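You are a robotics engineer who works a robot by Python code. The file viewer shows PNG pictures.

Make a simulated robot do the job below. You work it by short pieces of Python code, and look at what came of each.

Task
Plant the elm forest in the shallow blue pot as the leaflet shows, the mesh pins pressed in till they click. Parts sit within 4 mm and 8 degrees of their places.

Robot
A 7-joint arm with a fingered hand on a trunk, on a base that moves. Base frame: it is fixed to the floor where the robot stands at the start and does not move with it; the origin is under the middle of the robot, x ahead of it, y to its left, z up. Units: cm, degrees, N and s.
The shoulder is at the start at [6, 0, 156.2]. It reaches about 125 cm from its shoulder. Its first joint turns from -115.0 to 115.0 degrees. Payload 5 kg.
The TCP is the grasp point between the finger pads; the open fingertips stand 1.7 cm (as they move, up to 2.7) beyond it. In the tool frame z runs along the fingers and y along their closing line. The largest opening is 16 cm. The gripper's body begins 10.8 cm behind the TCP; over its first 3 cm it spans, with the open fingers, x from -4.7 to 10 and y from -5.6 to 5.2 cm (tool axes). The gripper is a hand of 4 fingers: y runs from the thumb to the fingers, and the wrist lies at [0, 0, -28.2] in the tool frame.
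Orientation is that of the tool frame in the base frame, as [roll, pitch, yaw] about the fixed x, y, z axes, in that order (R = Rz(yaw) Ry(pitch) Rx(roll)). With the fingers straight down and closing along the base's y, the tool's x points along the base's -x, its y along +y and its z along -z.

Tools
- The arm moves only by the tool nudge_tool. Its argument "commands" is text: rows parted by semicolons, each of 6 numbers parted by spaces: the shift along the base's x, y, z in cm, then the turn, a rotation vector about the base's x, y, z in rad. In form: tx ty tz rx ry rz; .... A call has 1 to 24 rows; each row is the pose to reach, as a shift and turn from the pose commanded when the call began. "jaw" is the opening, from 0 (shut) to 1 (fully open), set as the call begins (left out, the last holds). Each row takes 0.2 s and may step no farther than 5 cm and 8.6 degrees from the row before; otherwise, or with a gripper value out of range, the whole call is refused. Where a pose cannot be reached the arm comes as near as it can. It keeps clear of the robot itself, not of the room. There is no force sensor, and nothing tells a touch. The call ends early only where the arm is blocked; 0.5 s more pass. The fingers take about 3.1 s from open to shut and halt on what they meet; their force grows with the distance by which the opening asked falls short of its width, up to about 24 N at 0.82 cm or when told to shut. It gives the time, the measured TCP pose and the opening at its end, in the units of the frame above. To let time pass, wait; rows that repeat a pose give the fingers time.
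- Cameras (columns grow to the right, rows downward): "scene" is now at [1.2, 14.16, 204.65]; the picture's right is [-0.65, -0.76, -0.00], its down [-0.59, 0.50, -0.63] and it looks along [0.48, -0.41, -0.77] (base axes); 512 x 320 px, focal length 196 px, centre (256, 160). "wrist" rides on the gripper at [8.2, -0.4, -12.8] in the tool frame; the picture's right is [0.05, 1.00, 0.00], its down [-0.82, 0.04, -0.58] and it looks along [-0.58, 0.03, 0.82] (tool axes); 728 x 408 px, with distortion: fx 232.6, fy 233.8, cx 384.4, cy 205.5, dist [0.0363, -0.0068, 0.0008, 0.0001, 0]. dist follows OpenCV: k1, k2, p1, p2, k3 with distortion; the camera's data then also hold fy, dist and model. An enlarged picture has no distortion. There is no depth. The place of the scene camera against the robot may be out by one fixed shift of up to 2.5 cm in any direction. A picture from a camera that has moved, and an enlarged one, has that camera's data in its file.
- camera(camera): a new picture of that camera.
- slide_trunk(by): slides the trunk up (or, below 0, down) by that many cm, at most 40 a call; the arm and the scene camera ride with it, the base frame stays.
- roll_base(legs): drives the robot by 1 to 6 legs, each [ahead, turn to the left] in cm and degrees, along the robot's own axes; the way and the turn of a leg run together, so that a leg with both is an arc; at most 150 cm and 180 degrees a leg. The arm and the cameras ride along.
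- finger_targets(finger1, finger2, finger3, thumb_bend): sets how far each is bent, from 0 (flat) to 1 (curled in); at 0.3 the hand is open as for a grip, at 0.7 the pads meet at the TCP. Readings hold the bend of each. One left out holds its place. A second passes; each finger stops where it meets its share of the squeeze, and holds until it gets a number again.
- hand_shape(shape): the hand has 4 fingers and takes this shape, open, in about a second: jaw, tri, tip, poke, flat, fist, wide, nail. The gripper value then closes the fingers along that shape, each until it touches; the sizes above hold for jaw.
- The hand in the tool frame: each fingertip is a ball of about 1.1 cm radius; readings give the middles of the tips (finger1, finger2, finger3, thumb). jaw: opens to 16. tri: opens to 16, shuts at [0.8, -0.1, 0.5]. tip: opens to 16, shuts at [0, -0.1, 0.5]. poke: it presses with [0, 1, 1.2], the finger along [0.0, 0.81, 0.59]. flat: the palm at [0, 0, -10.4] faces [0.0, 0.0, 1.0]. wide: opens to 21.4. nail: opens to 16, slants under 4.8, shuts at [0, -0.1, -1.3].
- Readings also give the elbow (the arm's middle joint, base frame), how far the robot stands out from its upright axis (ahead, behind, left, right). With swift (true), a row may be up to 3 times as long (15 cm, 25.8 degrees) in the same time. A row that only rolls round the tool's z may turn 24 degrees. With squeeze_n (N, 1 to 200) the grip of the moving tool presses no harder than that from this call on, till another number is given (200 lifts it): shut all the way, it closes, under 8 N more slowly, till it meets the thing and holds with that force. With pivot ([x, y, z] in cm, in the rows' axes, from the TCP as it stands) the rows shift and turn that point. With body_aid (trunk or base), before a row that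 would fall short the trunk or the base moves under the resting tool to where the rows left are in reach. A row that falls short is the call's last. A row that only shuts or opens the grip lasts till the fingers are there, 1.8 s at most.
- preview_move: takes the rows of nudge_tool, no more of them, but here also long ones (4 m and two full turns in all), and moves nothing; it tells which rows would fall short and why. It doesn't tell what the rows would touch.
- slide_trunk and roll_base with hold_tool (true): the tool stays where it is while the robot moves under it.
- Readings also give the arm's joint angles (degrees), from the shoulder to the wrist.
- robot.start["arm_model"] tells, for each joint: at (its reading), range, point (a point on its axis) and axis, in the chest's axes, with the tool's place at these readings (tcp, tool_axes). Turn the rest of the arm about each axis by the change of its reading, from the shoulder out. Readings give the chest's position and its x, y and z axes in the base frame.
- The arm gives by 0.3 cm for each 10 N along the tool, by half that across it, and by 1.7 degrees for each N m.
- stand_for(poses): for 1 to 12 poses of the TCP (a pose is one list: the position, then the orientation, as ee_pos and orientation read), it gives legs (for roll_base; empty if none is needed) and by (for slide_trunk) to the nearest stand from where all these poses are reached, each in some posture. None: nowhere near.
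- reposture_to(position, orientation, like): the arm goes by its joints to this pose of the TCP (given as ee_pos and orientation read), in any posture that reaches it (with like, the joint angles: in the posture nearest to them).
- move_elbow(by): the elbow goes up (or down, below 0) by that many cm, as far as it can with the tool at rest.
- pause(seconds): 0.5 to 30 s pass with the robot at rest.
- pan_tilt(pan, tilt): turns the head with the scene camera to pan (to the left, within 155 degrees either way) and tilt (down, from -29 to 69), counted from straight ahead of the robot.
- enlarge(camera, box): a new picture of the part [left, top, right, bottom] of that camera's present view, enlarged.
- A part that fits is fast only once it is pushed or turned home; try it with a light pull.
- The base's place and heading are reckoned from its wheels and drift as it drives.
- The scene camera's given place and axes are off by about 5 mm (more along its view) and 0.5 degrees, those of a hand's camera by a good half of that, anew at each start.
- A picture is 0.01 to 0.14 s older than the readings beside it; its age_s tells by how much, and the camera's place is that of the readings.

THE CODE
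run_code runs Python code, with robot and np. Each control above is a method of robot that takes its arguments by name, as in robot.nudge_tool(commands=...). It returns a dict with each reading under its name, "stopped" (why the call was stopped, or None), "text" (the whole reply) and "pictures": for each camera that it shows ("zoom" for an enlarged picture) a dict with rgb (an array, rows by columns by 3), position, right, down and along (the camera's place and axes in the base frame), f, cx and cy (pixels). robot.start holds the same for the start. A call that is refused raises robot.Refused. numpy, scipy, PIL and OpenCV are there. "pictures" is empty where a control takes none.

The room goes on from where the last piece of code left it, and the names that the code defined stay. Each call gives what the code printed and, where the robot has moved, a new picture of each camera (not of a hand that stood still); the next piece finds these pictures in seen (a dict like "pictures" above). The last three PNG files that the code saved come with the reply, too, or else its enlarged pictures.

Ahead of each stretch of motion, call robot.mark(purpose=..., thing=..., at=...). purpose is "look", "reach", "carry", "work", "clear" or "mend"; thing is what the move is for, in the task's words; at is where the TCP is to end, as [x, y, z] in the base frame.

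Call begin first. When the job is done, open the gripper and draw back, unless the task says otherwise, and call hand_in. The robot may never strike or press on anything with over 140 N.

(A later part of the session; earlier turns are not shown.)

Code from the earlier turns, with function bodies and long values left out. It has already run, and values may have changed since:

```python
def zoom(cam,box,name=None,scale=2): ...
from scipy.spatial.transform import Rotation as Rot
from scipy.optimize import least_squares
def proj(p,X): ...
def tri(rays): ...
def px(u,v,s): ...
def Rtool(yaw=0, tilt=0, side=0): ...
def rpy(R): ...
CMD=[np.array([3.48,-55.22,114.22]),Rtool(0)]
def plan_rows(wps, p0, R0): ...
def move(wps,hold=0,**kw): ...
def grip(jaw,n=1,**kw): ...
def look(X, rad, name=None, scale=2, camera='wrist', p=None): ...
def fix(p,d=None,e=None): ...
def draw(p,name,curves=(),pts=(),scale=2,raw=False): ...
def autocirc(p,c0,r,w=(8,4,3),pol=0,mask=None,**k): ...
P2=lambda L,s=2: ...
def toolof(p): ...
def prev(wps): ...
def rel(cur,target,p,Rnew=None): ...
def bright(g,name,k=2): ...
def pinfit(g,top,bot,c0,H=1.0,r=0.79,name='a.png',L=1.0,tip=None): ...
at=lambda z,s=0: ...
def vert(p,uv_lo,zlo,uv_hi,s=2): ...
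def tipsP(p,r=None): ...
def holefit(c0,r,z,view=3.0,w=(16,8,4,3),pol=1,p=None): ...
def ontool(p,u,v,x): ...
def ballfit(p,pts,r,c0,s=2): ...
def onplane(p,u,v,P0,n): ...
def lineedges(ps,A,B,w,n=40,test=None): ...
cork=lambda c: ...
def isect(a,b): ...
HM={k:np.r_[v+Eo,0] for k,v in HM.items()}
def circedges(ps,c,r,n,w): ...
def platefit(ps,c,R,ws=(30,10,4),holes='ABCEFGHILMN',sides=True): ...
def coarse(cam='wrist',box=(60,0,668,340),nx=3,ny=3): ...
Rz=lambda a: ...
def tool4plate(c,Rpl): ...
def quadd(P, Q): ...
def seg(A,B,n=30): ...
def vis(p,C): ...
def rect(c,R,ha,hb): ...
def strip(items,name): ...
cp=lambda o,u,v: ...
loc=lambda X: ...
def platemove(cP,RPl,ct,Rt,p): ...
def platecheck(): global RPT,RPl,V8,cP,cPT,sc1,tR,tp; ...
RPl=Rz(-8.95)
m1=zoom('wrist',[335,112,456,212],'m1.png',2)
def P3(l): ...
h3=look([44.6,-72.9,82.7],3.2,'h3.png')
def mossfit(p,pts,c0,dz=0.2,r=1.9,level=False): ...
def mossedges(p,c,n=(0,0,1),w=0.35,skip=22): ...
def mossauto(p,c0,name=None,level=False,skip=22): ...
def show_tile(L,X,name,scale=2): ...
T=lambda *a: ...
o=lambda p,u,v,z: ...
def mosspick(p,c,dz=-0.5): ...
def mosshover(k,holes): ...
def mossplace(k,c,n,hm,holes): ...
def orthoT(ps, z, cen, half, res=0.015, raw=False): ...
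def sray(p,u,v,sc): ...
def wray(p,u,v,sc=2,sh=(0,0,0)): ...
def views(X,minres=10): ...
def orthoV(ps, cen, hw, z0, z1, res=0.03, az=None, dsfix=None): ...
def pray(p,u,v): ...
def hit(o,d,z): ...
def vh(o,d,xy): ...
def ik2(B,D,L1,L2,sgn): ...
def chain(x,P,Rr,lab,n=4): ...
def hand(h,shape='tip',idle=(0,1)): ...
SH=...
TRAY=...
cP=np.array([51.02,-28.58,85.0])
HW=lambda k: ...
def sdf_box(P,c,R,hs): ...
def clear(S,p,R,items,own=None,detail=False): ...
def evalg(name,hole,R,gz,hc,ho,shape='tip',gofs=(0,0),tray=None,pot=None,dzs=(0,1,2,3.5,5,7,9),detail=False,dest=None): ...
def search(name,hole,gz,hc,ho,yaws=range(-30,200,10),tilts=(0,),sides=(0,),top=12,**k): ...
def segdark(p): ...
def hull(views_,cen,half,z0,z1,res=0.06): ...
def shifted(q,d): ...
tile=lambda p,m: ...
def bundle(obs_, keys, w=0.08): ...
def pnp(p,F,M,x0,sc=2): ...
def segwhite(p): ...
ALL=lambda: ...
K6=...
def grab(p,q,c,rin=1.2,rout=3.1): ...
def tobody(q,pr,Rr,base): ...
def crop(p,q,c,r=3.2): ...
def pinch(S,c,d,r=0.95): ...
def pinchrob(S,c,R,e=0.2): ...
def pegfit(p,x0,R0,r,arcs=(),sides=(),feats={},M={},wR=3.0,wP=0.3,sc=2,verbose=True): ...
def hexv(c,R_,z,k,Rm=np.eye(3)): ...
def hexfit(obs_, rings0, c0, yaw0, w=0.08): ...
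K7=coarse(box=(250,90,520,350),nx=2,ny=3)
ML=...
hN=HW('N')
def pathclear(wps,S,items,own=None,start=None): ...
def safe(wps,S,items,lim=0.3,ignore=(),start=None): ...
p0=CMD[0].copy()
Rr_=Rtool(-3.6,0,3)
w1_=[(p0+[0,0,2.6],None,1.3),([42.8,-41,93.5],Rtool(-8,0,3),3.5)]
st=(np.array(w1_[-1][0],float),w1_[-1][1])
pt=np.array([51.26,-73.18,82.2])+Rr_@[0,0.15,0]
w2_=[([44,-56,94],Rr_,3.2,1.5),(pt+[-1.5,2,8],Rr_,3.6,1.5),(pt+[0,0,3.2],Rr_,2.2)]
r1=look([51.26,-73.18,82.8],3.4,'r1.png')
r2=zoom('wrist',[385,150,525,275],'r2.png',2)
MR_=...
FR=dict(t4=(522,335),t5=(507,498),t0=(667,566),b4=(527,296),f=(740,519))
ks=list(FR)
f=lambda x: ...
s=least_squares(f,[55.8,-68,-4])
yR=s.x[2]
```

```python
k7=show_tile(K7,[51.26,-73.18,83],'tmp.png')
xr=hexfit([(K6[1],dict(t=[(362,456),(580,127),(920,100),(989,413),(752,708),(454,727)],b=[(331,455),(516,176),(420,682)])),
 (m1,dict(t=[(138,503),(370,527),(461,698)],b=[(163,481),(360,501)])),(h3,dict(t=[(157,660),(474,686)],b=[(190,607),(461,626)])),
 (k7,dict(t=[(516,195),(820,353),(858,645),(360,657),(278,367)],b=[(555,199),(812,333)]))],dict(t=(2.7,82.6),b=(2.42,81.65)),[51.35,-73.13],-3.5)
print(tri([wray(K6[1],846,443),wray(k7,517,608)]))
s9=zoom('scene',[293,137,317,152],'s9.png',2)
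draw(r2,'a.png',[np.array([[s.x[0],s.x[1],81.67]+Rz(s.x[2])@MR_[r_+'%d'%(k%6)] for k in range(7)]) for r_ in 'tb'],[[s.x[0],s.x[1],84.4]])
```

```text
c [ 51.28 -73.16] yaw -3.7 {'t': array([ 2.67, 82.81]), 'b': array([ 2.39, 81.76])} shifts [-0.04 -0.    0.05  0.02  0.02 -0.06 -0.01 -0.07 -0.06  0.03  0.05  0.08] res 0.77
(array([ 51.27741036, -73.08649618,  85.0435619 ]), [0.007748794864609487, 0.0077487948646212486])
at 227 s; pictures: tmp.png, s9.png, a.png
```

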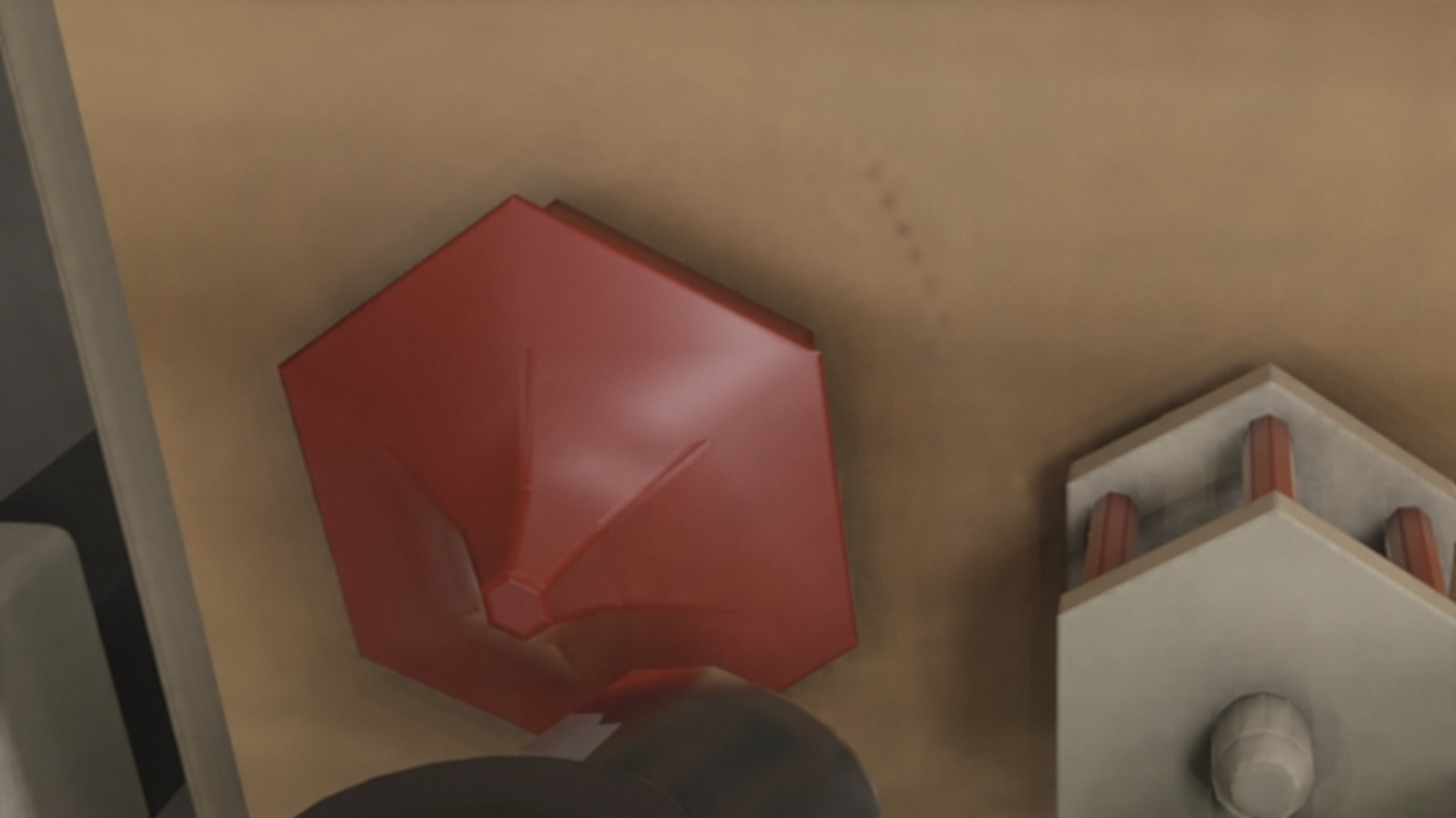

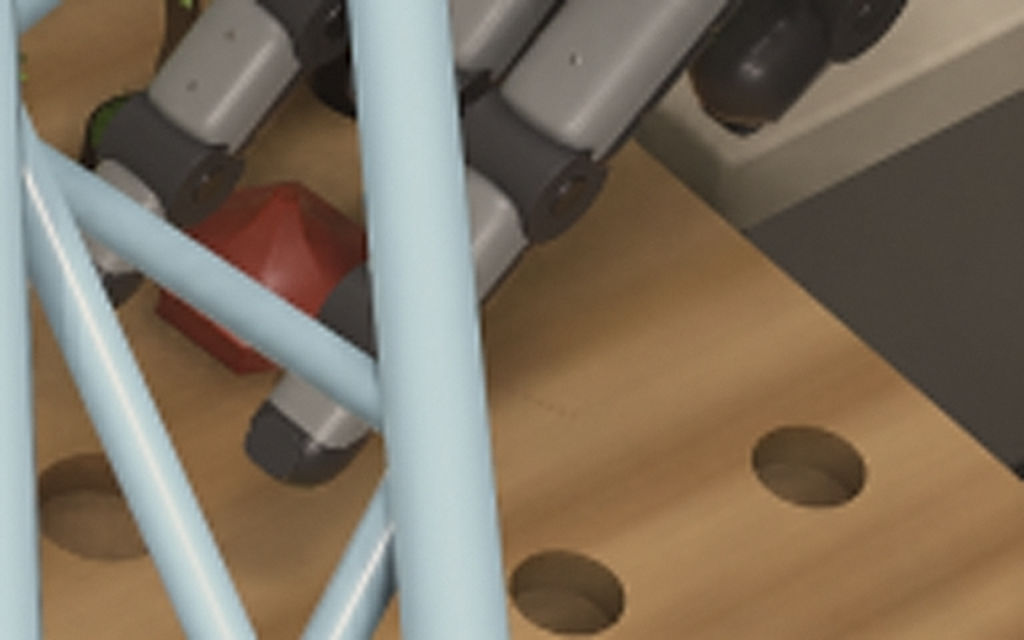

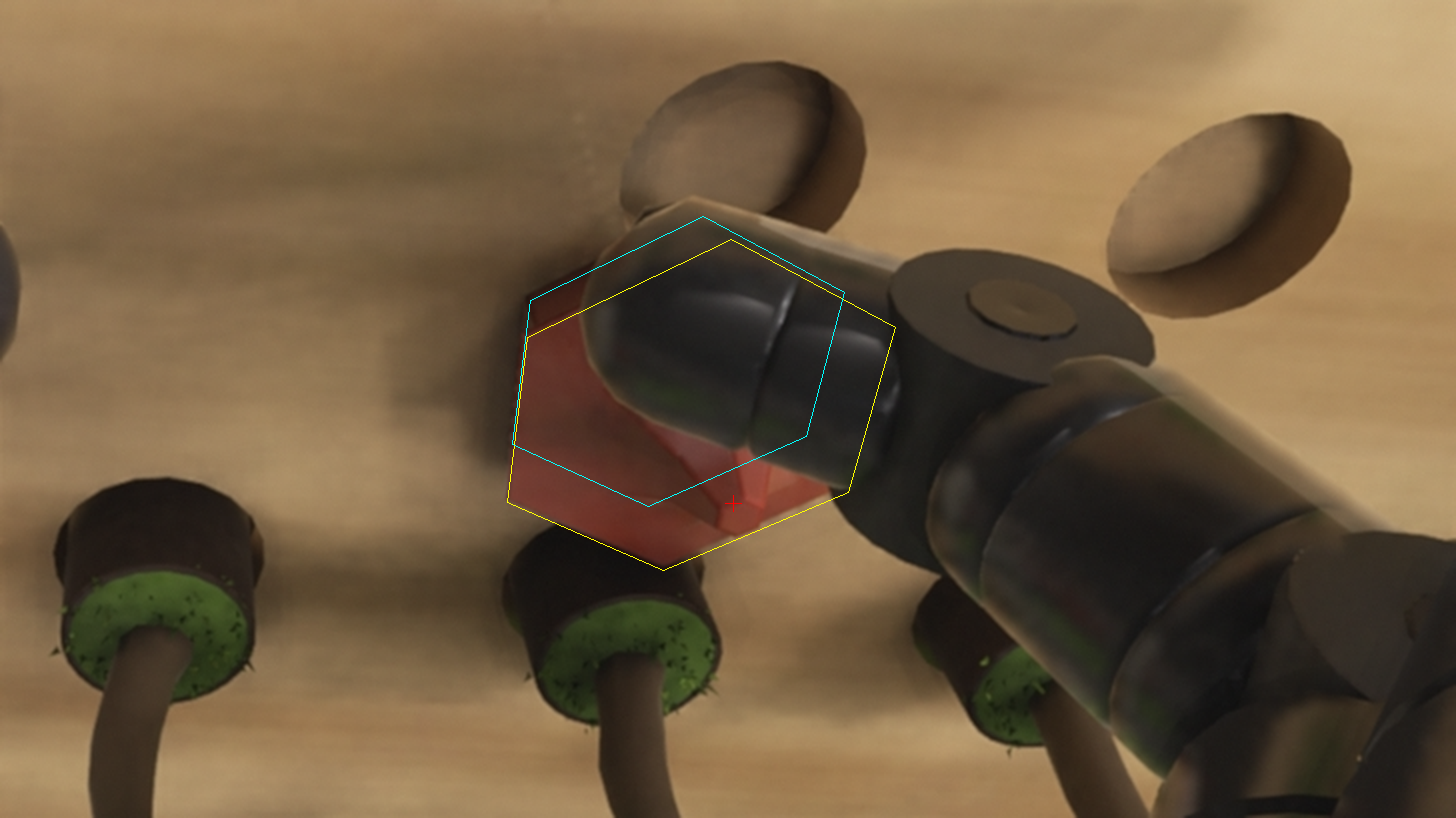

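```python
MR_['f']=np.array([0,0,3.28]);SH['roof']=[(2.45,0,1.15,0),(1.2,1.15,2.0,0),(0.55,2.0,3.35,0)]
f=lambda x:(proj(fix(r2),np.array([[x[0],x[1],81.72]+Rz(x[2])@MR_[k] for k in ks]))-np.array([px(*FR[k],2) for k in ks])).ravel()
s=least_squares(f,[55.8,-68,-4]);print(s.x.round(2),np.abs(s.fun).mean().round(2))
TRAY['roof']=('roof',[s.x[0],s.x[1],81.65]);yR=s.x[2]
for y in (yR,yR+4):
  for t in (9,12,15):
    R=Rtool(y,t,5);pt=np.array([s.x[0],s.x[1],82.25])+R@[0,0.15,0]
    B={k:v for k,v in ALL().items() if k!='roof'}
    print(round(y),t,min((clear(hand(2.7,'nail',(0,)),pt+[-0.15*z,0,z],R,B,None,True) for z in (0,1,2,3)))[:3],clear(hand(2.05,'nail'),pt,R,B,None,True))
```

```text
[ 55.38 -67.9    0.54] 1.21
1 9 [(0.27, 's3', 4), (0.34, 's2', 3), (0.4, 'tray', 1)] [(-0.26, 'tray', 3), (0.06, 's2', 3), (0.27, 's3', 4), (0.74, 's4', 1)]
1 12 [(0.39, 'tray', 1), (0.76, 's2', 3), (0.88, 's3', 4)] [(-0.42, 'tray', 3), (0.37, 's2', 3), (0.88, 's3', 4), (0.93, 'table', 3)]
1 15 [(0.37, 'tray', 1), (0.96, 's4', 1), (1.17, 's2', 3)] [(-0.58, 'tray', 3), (0.7, 's2', 3), (0.77, 'table', 3), (1.1, 's4', 1)]
5 9 [(0.19, 's3', 4), (0.29, 's4', 1), (0.4, 'tray', 1)] [(-0.26, 'tray', 3), (0.19, 's3', 4), (0.27, 's4', 1), (0.58, 's2', 3)]
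5 12 [(0.39, 'tray', 1), (0.45, 's4', 1), (0.81, 's3', 4)] [(-0.42, 'tray', 3), (0.61, 's4', 1), (0.81, 's3', 4), (0.89, 's2', 3)]
5 15 [(0.37, 'tray', 1), (0.52, 's4', 1), (1.44, 's3', 4)] [(-0.58, 'tray', 3), (0.72, 's4', 1), (0.77, 'table', 3), (1.21, 's2', 3)]
at 227 s; pictures: none, as the robot has not moved
```

```python
Rr_=Rtool(0.8,12,5);cR0=np.array([s.x[0],s.x[1],82.25])
pt=cR0+Rr_@[0,0.15,0]
wps=[([52.6,-70,87],Rtool(-1,7,4),2.2,1),(pt+[-0.4,0,3.9],Rr_,2.0,0.8),(pt+[-0.15,0,2.6],Rr_,1.4)]
safe(wps,hand(2.7,'nail',(0,)),ALL(),0.4)
robot.mark(purpose="reach", thing="lantern roof", at=[float(v) for v in pt.round(2)])
r=move(wps)
r4=look(cR0+[0,0,0.6],3.6,'r4.png');print(toolof(r4)[0])
```

```text
5 rows [('s4', (0.75, 1, 4)), ('s1', (1.24, 3, 4)), ('s2', (1.38, 3, 4)), ('roof', (2.2, 1, 4)), ('s3', (3.16, 3, 0))]
t 228.3 pos [55.12, -67.74, 84.87] ori [175.0, 12.2, -179.5] gap 5.4 stopped None
 tips [[3.01, 12.47, -1.52], [0.0, 3.68, -0.75], [-2.98, 12.58, -1.54], [-0.01, -3.87, -0.91]] bend [0.0, 0.6, 0.02, 0.42] q [38.7, 76.0, -37.5, 68.1, -115.8, -56.4, -5.0] chest [-0.07, 0.02, 130.03]
 cmd [ 55.22 -67.75  84.86] err [-0.1   0.01  0.01] [ 0.  -0.2 -0.3]
[ 55.29122208 -67.58074345  84.83447309]
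at 228 s; pictures: scene, wrist, r4.png
```

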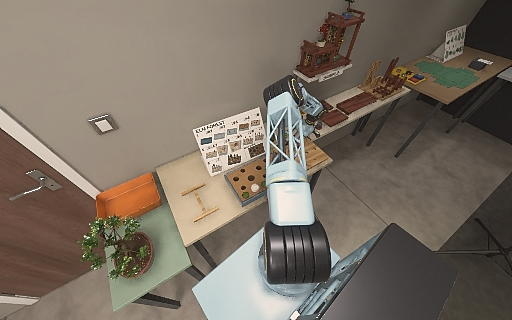

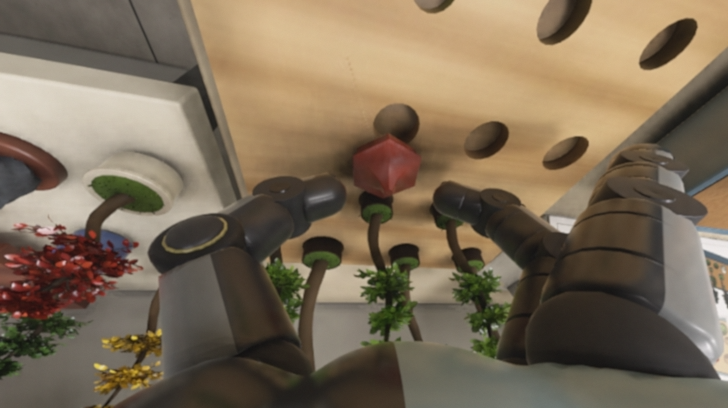

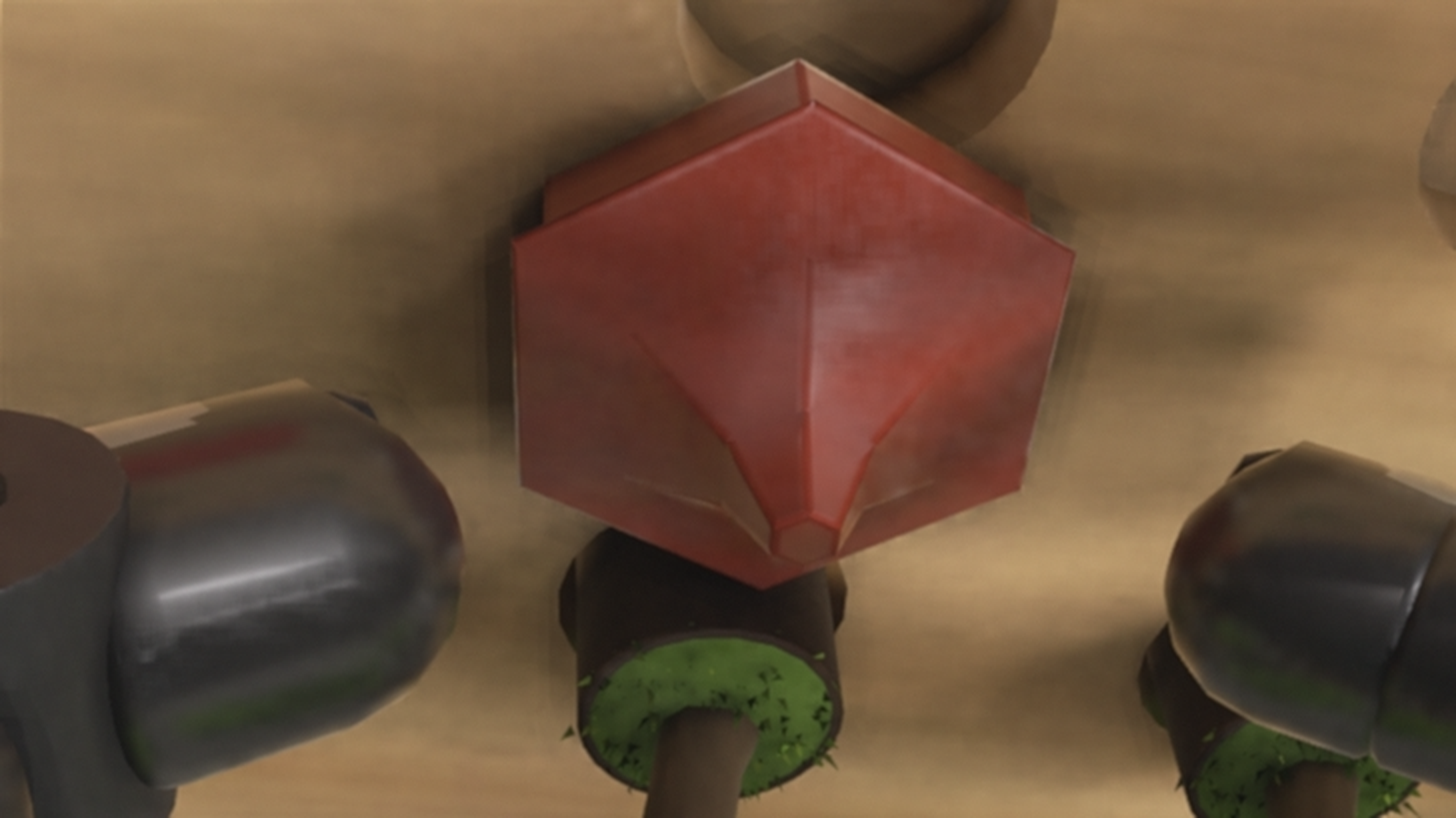

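```python
FR4=dict(t3=(811,103),t2=(1075,252),t1=(1021,489),t0=(765,590),t5=(521,485),t4=(512,242),b3=(800,59),b2=(1024,190),b4=(545,181),f=(805,543))
xR,RR_=pegfit(r4,np.array([55.4,-67.9,81.72]),Rz(0),2,feats=FR4,M=MR_,wR=10,wP=2)
wz=zoom('wrist',[440,105,600,195])
for c0 in ([53.6,-60.7,81.65],[54.56,-54.1,81.65]): print(autocirc(wz,c0,1.53,z=81.65,w=(20,8,3),pol=1,free_r=True)[::2])
```

```text
peg [ 55.506 -67.691  81.723] d [0.11 0.21 0.  ] axis [-0.01  -0.008  1.   ] rpy [ 0.4 -0.6  0.2] res 0.43
(array([ 53.60479957, -60.64043237,  81.65      ]), np.float64(1.5340522149787919))
(array([ 54.56619648, -54.01644011,  81.65      ]), np.float64(1.5316533348594972))
at 228 s; pictures: 1018_zoom.png
```

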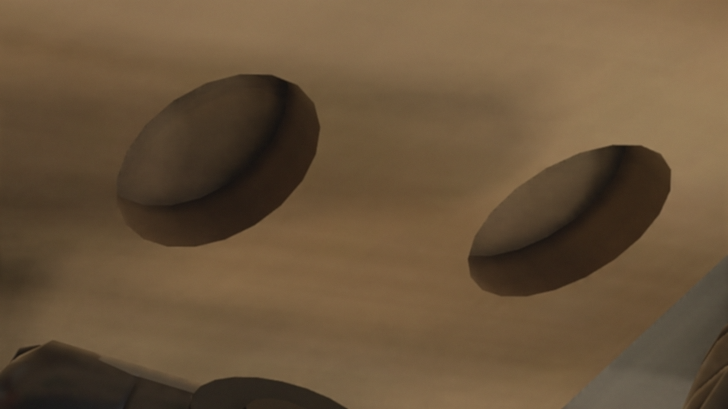

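```python
tgt=np.array([xR[0]+0.08,xR[1],82.22])+Rr_@[0,0.1,0]
pn,Rn=rel(toolof(r4)[0],tgt,r4);print(pn)
r=move([(pn+[-0.05,0,1.5],None,1.1),(pn,None,0.75)])
r5=look(xR+[0,0,1.1],3.6)
r=grip(0.0,n=3,squeeze_n=5)
r6=look(xR+[0,0,1.1],3.6,'r6.png');print(toolof(r6)[0])
```

```text
[ 55.51549222 -67.75831437  82.2568397 ]
t 229.5 pos [55.57, -67.81, 82.44] ori [175.4, 12.2, -179.4] gap 5.39 stopped None
 tips [[3.01, 12.47, -1.52], [0.0, 3.68, -0.75], [-2.98, 12.58, -1.54], [0.0, -3.83, -1.0]] bend [0.0, 0.6, 0.02, 0.42] q [39.1, 78.3, -37.1, 66.2, -115.0, -55.5, -5.0] chest [-0.06, 0.03, 130.04]
 cmd [ 55.52 -67.76  82.26] err [ 0.05 -0.05  0.18] [-0.39 -0.2  -0.28]
t 231.4 pos [55.43, -67.7, 82.17] ori [175.1, 12.1, -179.4] gap 3.78 stopped None
 tips [[3.01, 10.71, -0.1], [0.05, 2.78, -1.07], [-3.04, 10.51, 0.09], [-0.01, -3.42, -1.46]] bend [0.15, 0.66, 0.18, 0.5] q [39.1, 78.4, -37.0, 66.2, -115.0, -55.5, -4.9] chest [-0.07, 0.02, 130.03]
 cmd [ 55.52 -67.76  82.26] err [-0.09  0.06 -0.09] [-0.1  -0.1  -0.22]
[ 55.58556499 -67.80808972  82.35761271]
at 231 s; pictures: scene, wrist, r6.png
```

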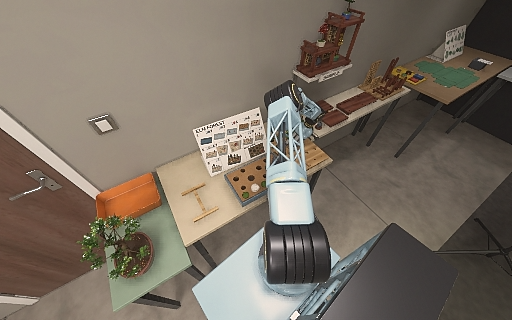

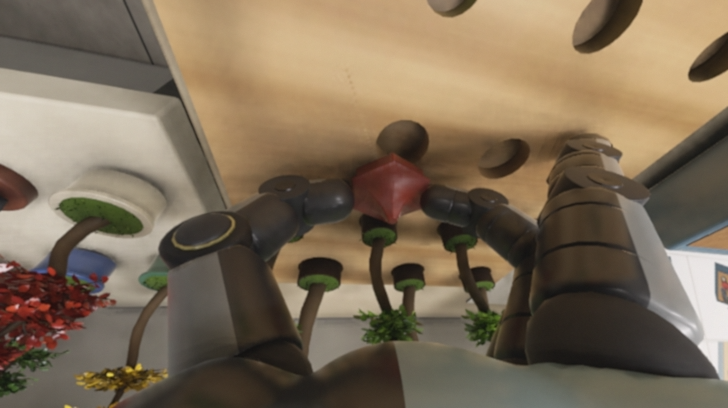

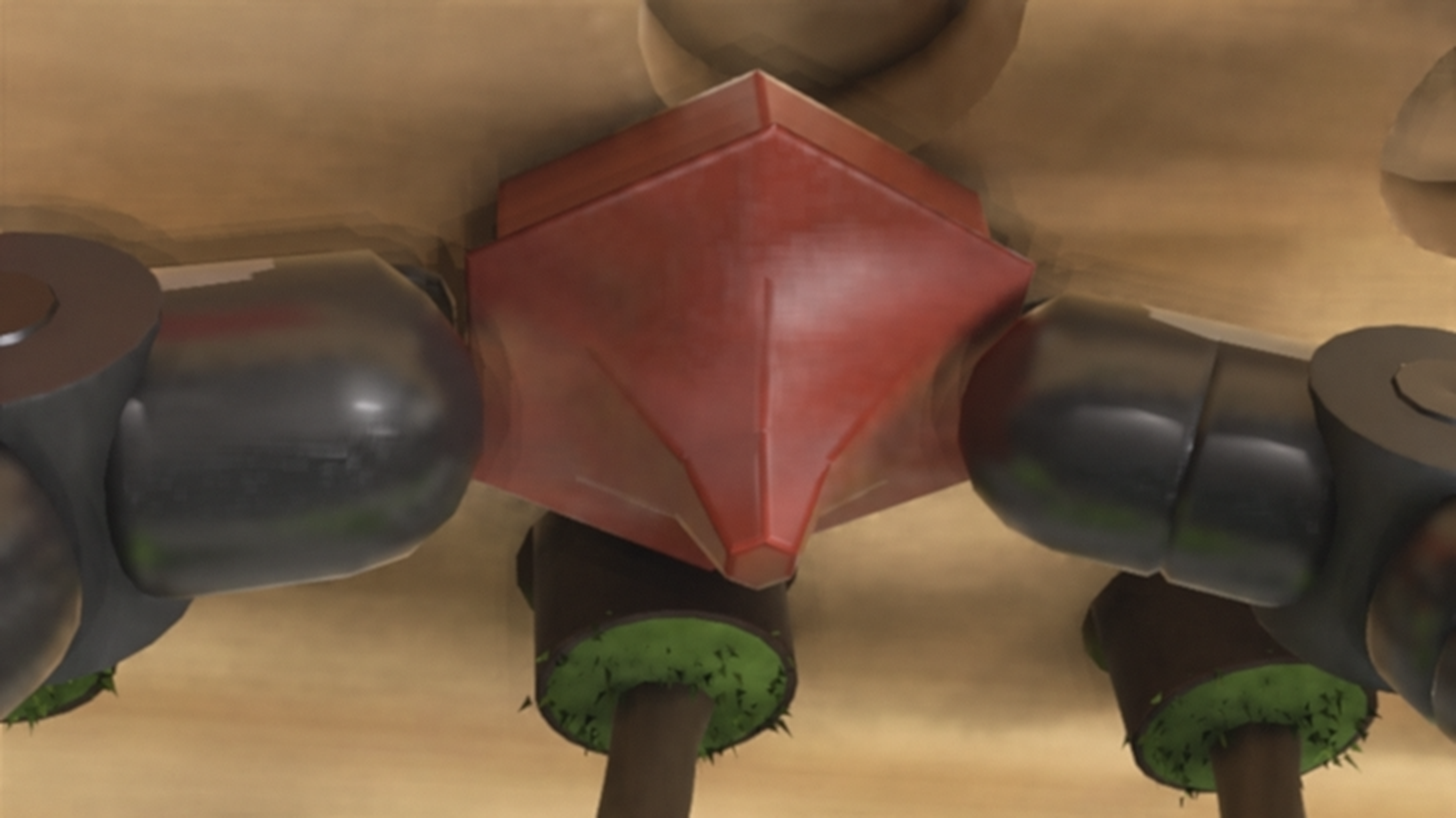

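```python
robot.mark(purpose="carry", thing="lantern roof", at=[43.4,-39.6,89.0])
tp3,tR3=toolof(r6);p0=CMD[0].copy()
r=move([(p0+[-0.2,0,1.0],None,0.5),(p0+[-1.2,0.2,2.6],None,1.0)])
tp,tR=toolof(robot.camera(camera='wrist')['pictures']['wrist'])
r7=look(tp+tR@tR3.T@(xR+[0,0,1.1]-tp3),3.6,'r7.png')
```

```text
t 232.7 pos [54.28, -67.51, 84.79] ori [175.1, 12.1, -179.4] gap 3.31 stopped None
 tips [[3.06, 10.67, -0.07], [-0.04, 2.61, -1.09], [-2.94, 9.99, 0.27], [0.02, -3.19, -1.48]] bend [0.16, 0.67, 0.22, 0.5] q [39.1, 75.1, -36.7, 69.8, -116.2, -55.6, -6.3] chest [0.01, -0.03, 129.98]
 cmd [ 54.32 -67.56  84.86] err [-0.04  0.05 -0.07] [-0.1  -0.1  -0.22]
at 233 s; pictures: scene, wrist, r7.png
```

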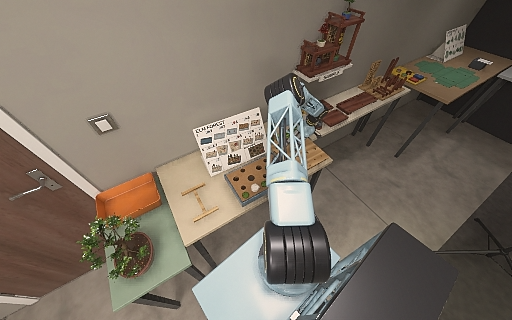

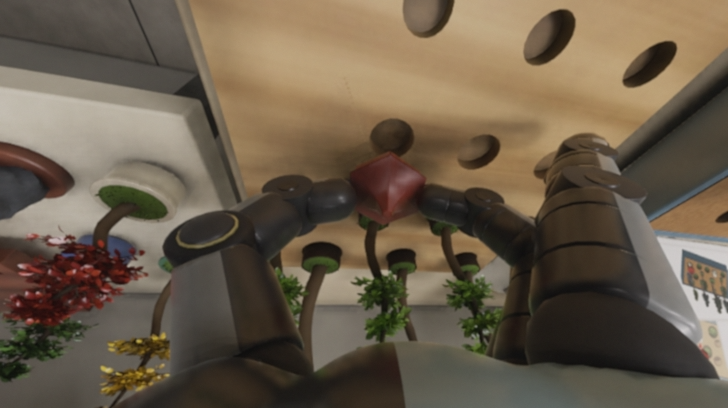

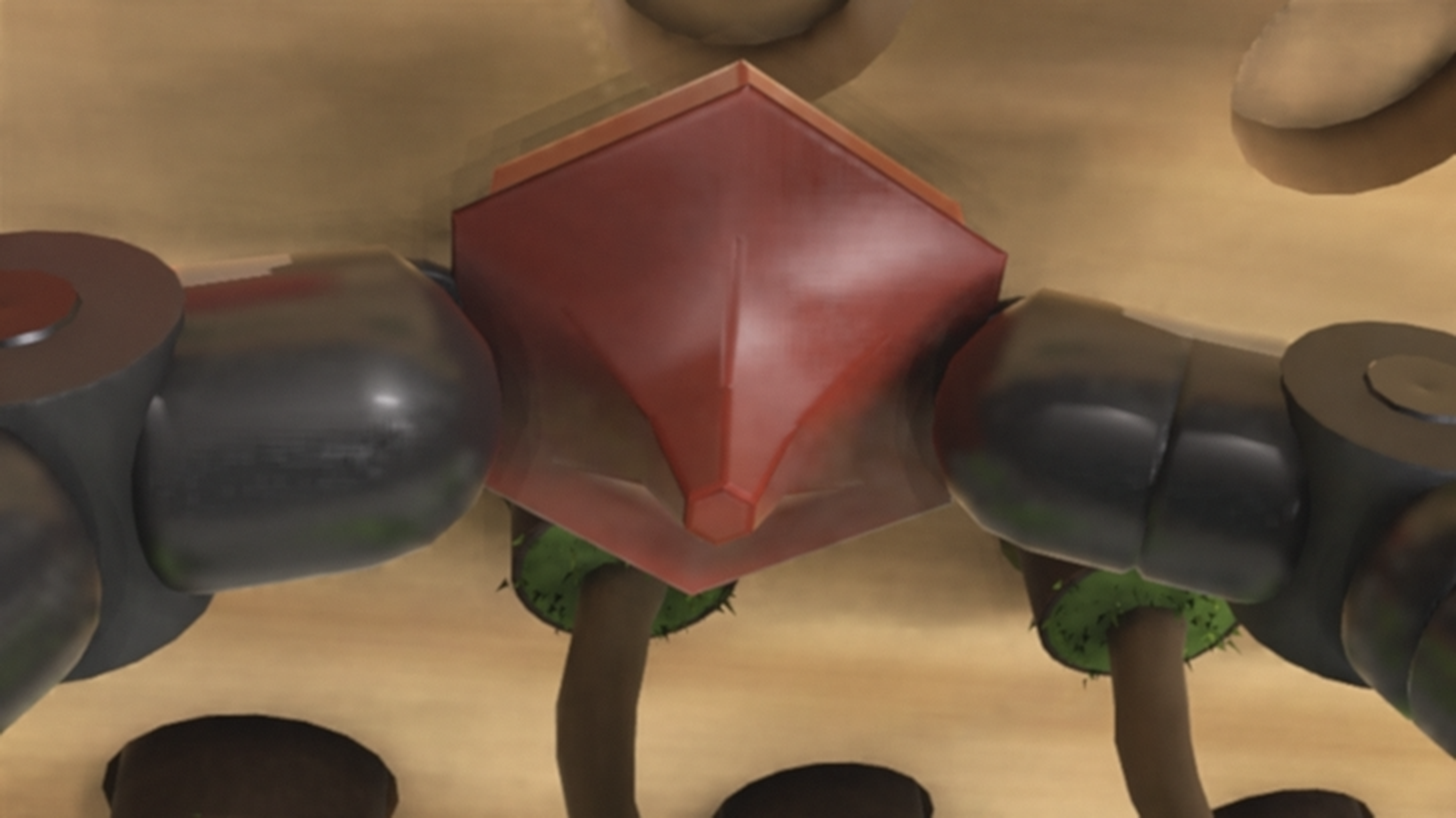

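```python
FR7=dict(t3=(749,85),t2=(1007,255),t1=(950,503),t0=(694,596),t4=(452,213),b3=(743,60),b2=(959,205),b4=(494,171),f=(719,516))
x7,R7=pegfit(r7,xR+tp-tp3,Rot.from_euler('y',-12,degrees=True).as_matrix(),2,feats=FR7,M=MR_,wR=15,wP=2)
IH=(tR.T@(x7-tp),tR.T@R7)
print({k:(IH[0]+IH[1]@v).round(2) for k,v in MR_.items() if k[0]=='t'})
FR6=dict(t3=(774,124),t2=(1033,263),t4=(466,254),b3=(757,69),b2=(977,193),b4=(499,186),f=(760,565))
x6,R6=pegfit(r6,xR,np.eye(3),2,feats=FR6,M=MR_,wR=15,wP=2);print({k:(tR3.T@(x6+R6@v-tp3)).round(2) for k,v in MR_.items() if k[0]=='t'})
r8=zoom('wrist',[322,165,386,215],'r8.png',1);r9=zoom('wrist',[395,165,459,215],'r9.png',1)
```

```text
peg [ 54.715 -67.727  84.005] d [ 0.37 -0.3  -0.16] axis [-0.202 -0.085  0.976] rpy [  5.2 -11.5  -1.6] res 0.48
{'t0': array([-2.79, -0.36, -0.21]), 't1': array([-1.54,  2.  , -0.21]), 't2': array([ 1.12,  2.1 , -0.24]), 't3': array([ 2.54, -0.16, -0.26]), 't4': array([ 1.29, -2.52, -0.26]), 't5': array([-1.37, -2.62, -0.23])}
peg [ 55.589 -67.914  81.715] d [ 0.08 -0.22 -0.01] axis [-0.002 -0.005  1.   ] rpy [ 0.3 -0.1 -0.3] res 0.61
{'t0': array([-2.7 , -0.16,  0.15]), 't1': array([-1.43,  2.18,  0.07]), 't2': array([ 1.18,  2.27, -0.49]), 't3': array([ 2.52,  0.01, -0.96]), 't4': array([ 1.25, -2.34, -0.88]), 't5': array([-1.36, -2.42, -0.33])}
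at 233 s; pictures: r8.png, r9.png
```

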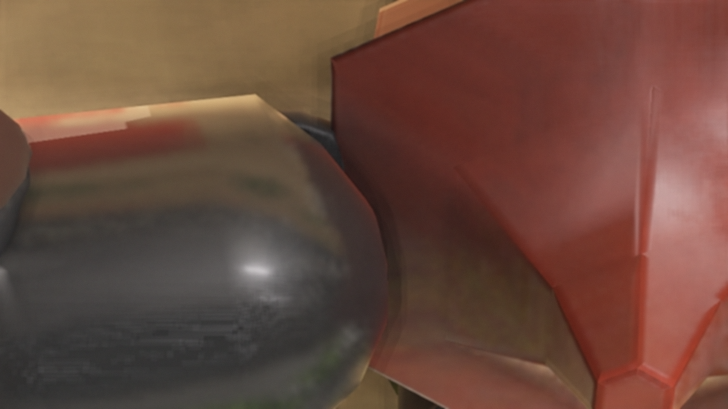

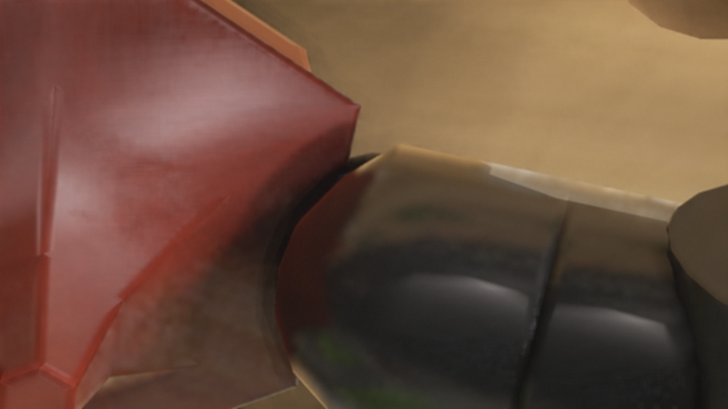

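```python
Rk=Rz(-10.3)@IH[1].T;topN=hN+[0,0,-1.8+5.14]
pk=topN+[0,0,1.25]-Rk@IH[0];print(rpy(Rk),pk)
Sx=np.vstack([hand(1.7,'nail')]+[np.r_[IH[0]+IH[1]@[1.8*np.cos(a),1.8*np.sin(a),0.6],0.7,7] for a in np.radians(np.arange(0,360,60))])
B={k:v for k,v in ALL().items() if k!='roof'}
p0=CMD[0].copy()
wps=[(p0+[-3,1,2.5],Rtool(-2,9,4),1.8,1),([43.5,-58,93],Rk,3.0,1.5),(pk+[-0.6,-3,2.6],Rk,3.0,1.2),(pk,Rk,1.4)]
safe(wps,Sx,B,0.5,ignore=('N',))
r=move(wps)
r10=look(topN+[0,0,0.8],4.2,'r10.png')
V=coarse(box=(200,20,640,340),nx=3,ny=3);c1,R1=platefit(V,cP,RPl,ws=(30,10,4),holes='BDI')
```

```text
[179.761072     0.59097376 171.79748996] [ 43.29415101 -39.40709789  90.40637988]
15 rows [('G', (0.59, 3, 8)), ('N', (0.89, 7, 14)), ('s2', (1.67, 3, 0)), ('s4', (2.12, 1, 0)), ('s1', (2.14, 3, 0))]
t 236.0 pos [43.25, -39.3, 90.42] ori [179.8, 0.6, 171.9] gap 3.3 stopped None
 tips [[3.06, 10.67, -0.07], [-0.04, 2.61, -1.09], [-2.94, 9.99, 0.27], [0.02, -3.19, -1.48]] bend [0.16, 0.67, 0.22, 0.5] q [14.4, 54.5, -38.8, 120.4, -108.4, -33.1, -9.5] chest [-0.0, 0.07, 130.21]
 cmd [ 43.29 -39.41  90.41] err [-0.04  0.11  0.01] [-0.04 -0.    0.1 ]
plate [ 50.994 -28.597  84.905] rpy [-0.2  -0.16 -8.9 ] n 250 med 0.006 inl 0.93
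at 236 s; pictures: scene, wrist, r10.png
```

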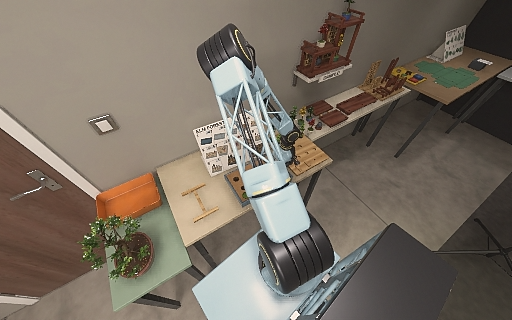

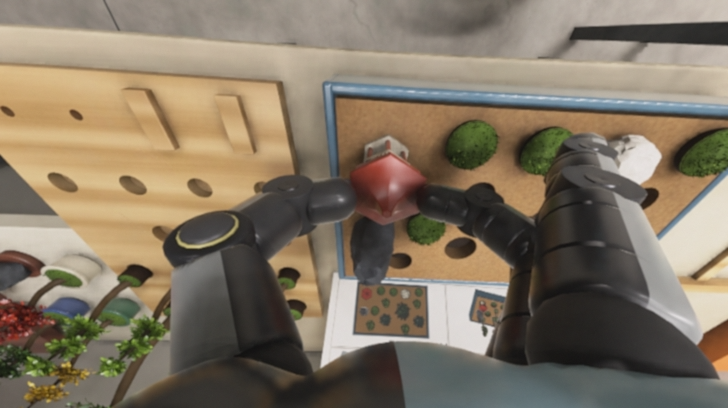

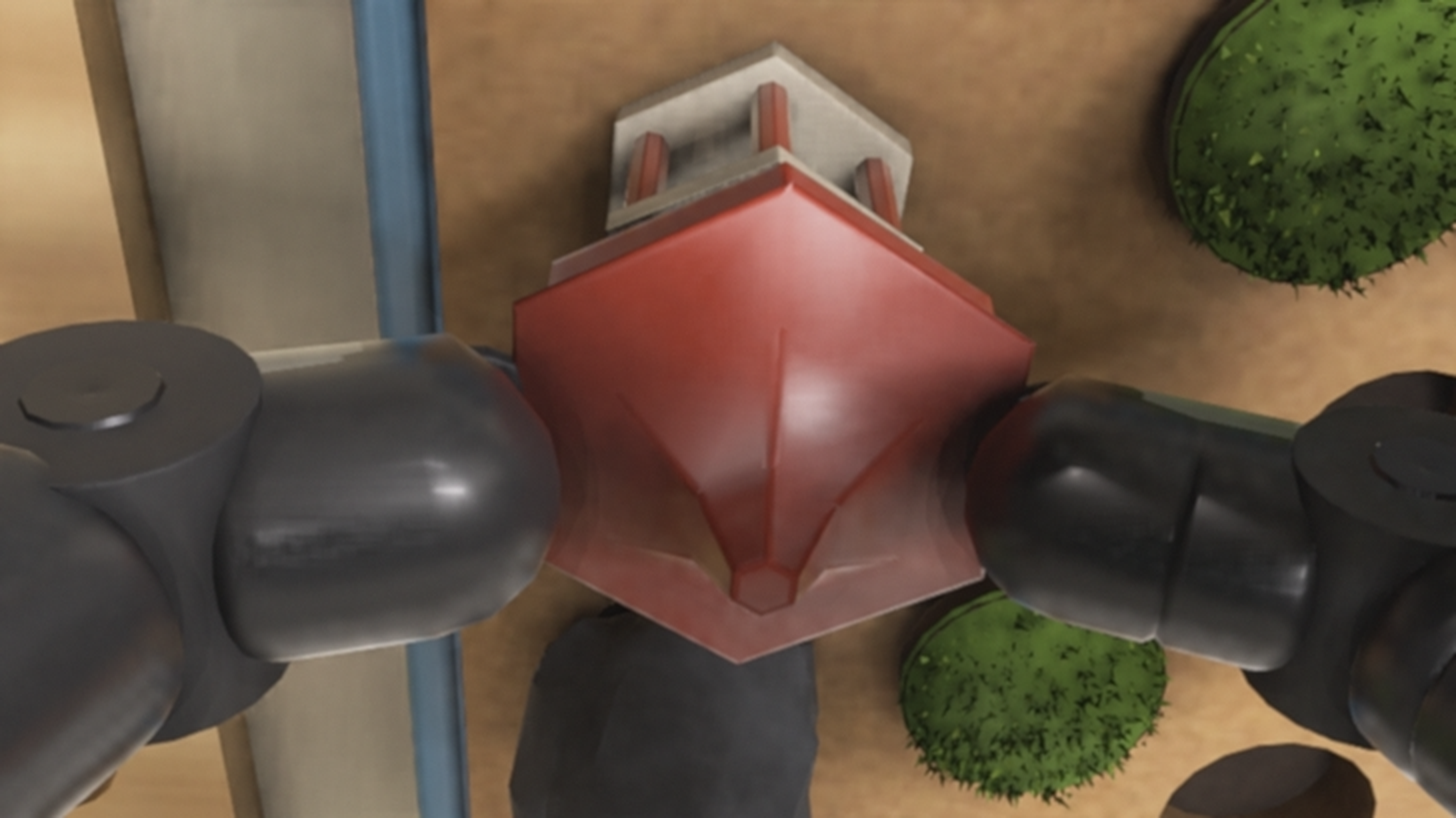

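```python
tp,tR=toolof(r10)
FR10=dict(t3=(789,186),t2=(1034,345),t1=(982,578),t0=(738,663),t4=(513,304),b3=(784,162),b2=(990,297),b4=(552,263),f=(764,587))
x10,R10=pegfit(r10,tp+tR@IH[0],tR@IH[1],2,feats=FR10,M=MR_,wR=10,wP=1)
ML.update({'tb%d'%k:hexv([0,0,0],1.9,4.77,k) for k in range(6)})
hm=c1+R1@HM['N'];print(hm)
FL10=dict(bb3=(776,41),b3=(777,57),bb2=(908,140),b2=(913,158),bb4=(618,108),b4=(615,123),tb3=(780,146),tb4=(608,213),t4=(607,231),t2=(923,249))
xn,Rn_=pegfit(r10,hm-[0.01,0.02,1.79],Rz(-11.9),2,feats=FL10,M=ML,wR=1,wP=0.1)
d=xn+Rn_@[0,0,5.14]-x10;print(d)
```

```text
peg [ 43.335 -39.669  89.49 ] d [-0.   -0.    0.01] axis [ 0.003 -0.002  1.   ] rpy [  0.1   0.2 -10.2] res 0.55
[ 43.3603272  -39.7039128   84.93195521]
peg [ 43.376 -39.728  83.082] d [ 0.03 -0.   -0.06] axis [-0.005  0.002  1.   ] rpy [ -0.1  -0.3 -12.1] res 0.72
[ 0.01362203 -0.0471949  -1.26764527]
at 236 s; pictures: none, as the robot has not moved
```

```python
p0=CMD[0].copy()
r=move([(p0+[0.01,-0.06,-0.3],None,0.3),(p0+[0.01,-0.06,-1.38],None,0.36)])
r11=look(topN+[0,0,0.2],4.2,'r11.png')
```

```text
t 237.3 pos [43.19, -39.42, 89.06] ori [179.7, 0.7, 171.9] gap 3.37 stopped None
 tips [[3.06, 10.67, -0.07], [-0.03, 2.65, -1.24], [-2.94, 9.99, 0.27], [0.02, -3.19, -1.48]] bend [0.16, 0.67, 0.22, 0.5] q [15.4, 55.7, -37.7, 119.9, -106.9, -32.5, -10.8] chest [-0.03, 0.09, 130.23]
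 cmd [ 43.3  -39.47  89.03] err [-0.11  0.05  0.03] [ 0.04 -0.12  0.1 ]
at 237 s; pictures: scene, wrist, r11.png
```

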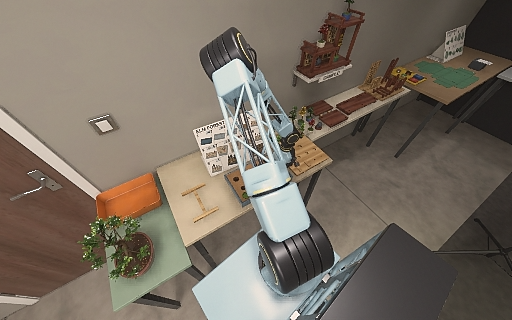

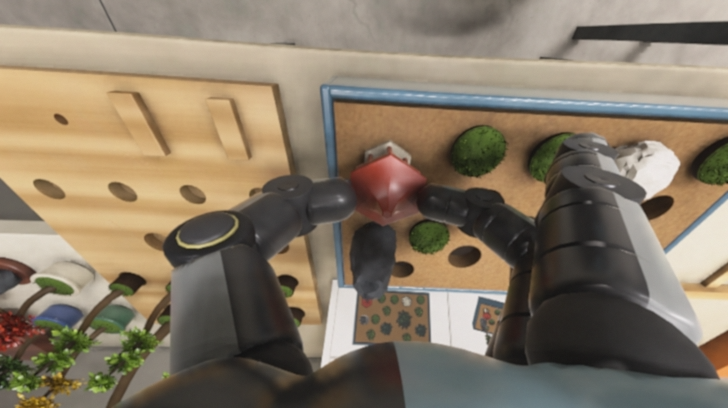

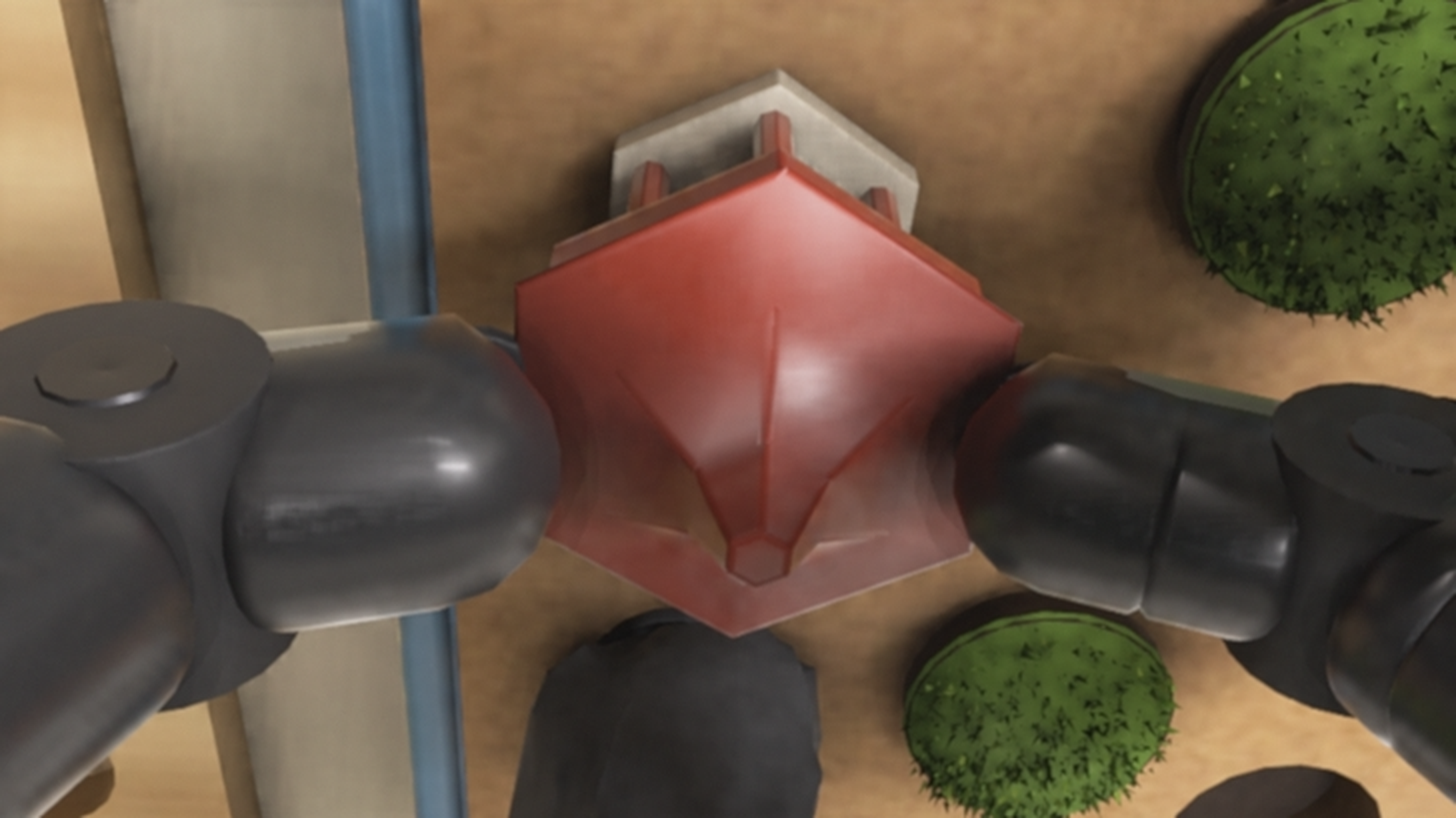

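```python
robot.mark(purpose="clear", thing="lantern roof", at=[43.3,-39.5,94])
r=grip(0.345)
r12=look(topN+[0,0,0.2],4.2,'r12.png')
V=coarse(box=(200,20,640,340),nx=3,ny=3);c1,R1=platefit(V,cP,RPl,ws=(30,10,4),holes='BDI')
```

```text
t 239.0 pos [43.2, -39.6, 89.0] ori [179.7, 0.6, 171.9] gap 5.51 stopped None
 tips [[3.02, 11.73, -0.87], [0.0, 3.76, -0.61], [-3.02, 12.5, -1.44], [-0.01, -3.98, -0.87]] bend [0.06, 0.59, 0.01, 0.42] q [15.5, 55.8, -37.6, 119.8, -106.8, -32.4, -10.9] chest [-0.01, 0.07, 130.21]
 cmd [ 43.3  -39.47  89.03] err [-0.1  -0.13 -0.03] [ 0.06 -0.02  0.1 ]
plate [ 51.15  -28.555  84.891] rpy [-0.2  -0.12 -9.01] n 216 med 0.005 inl 0.98
at 239 s; pictures: scene, wrist, r12.png
```

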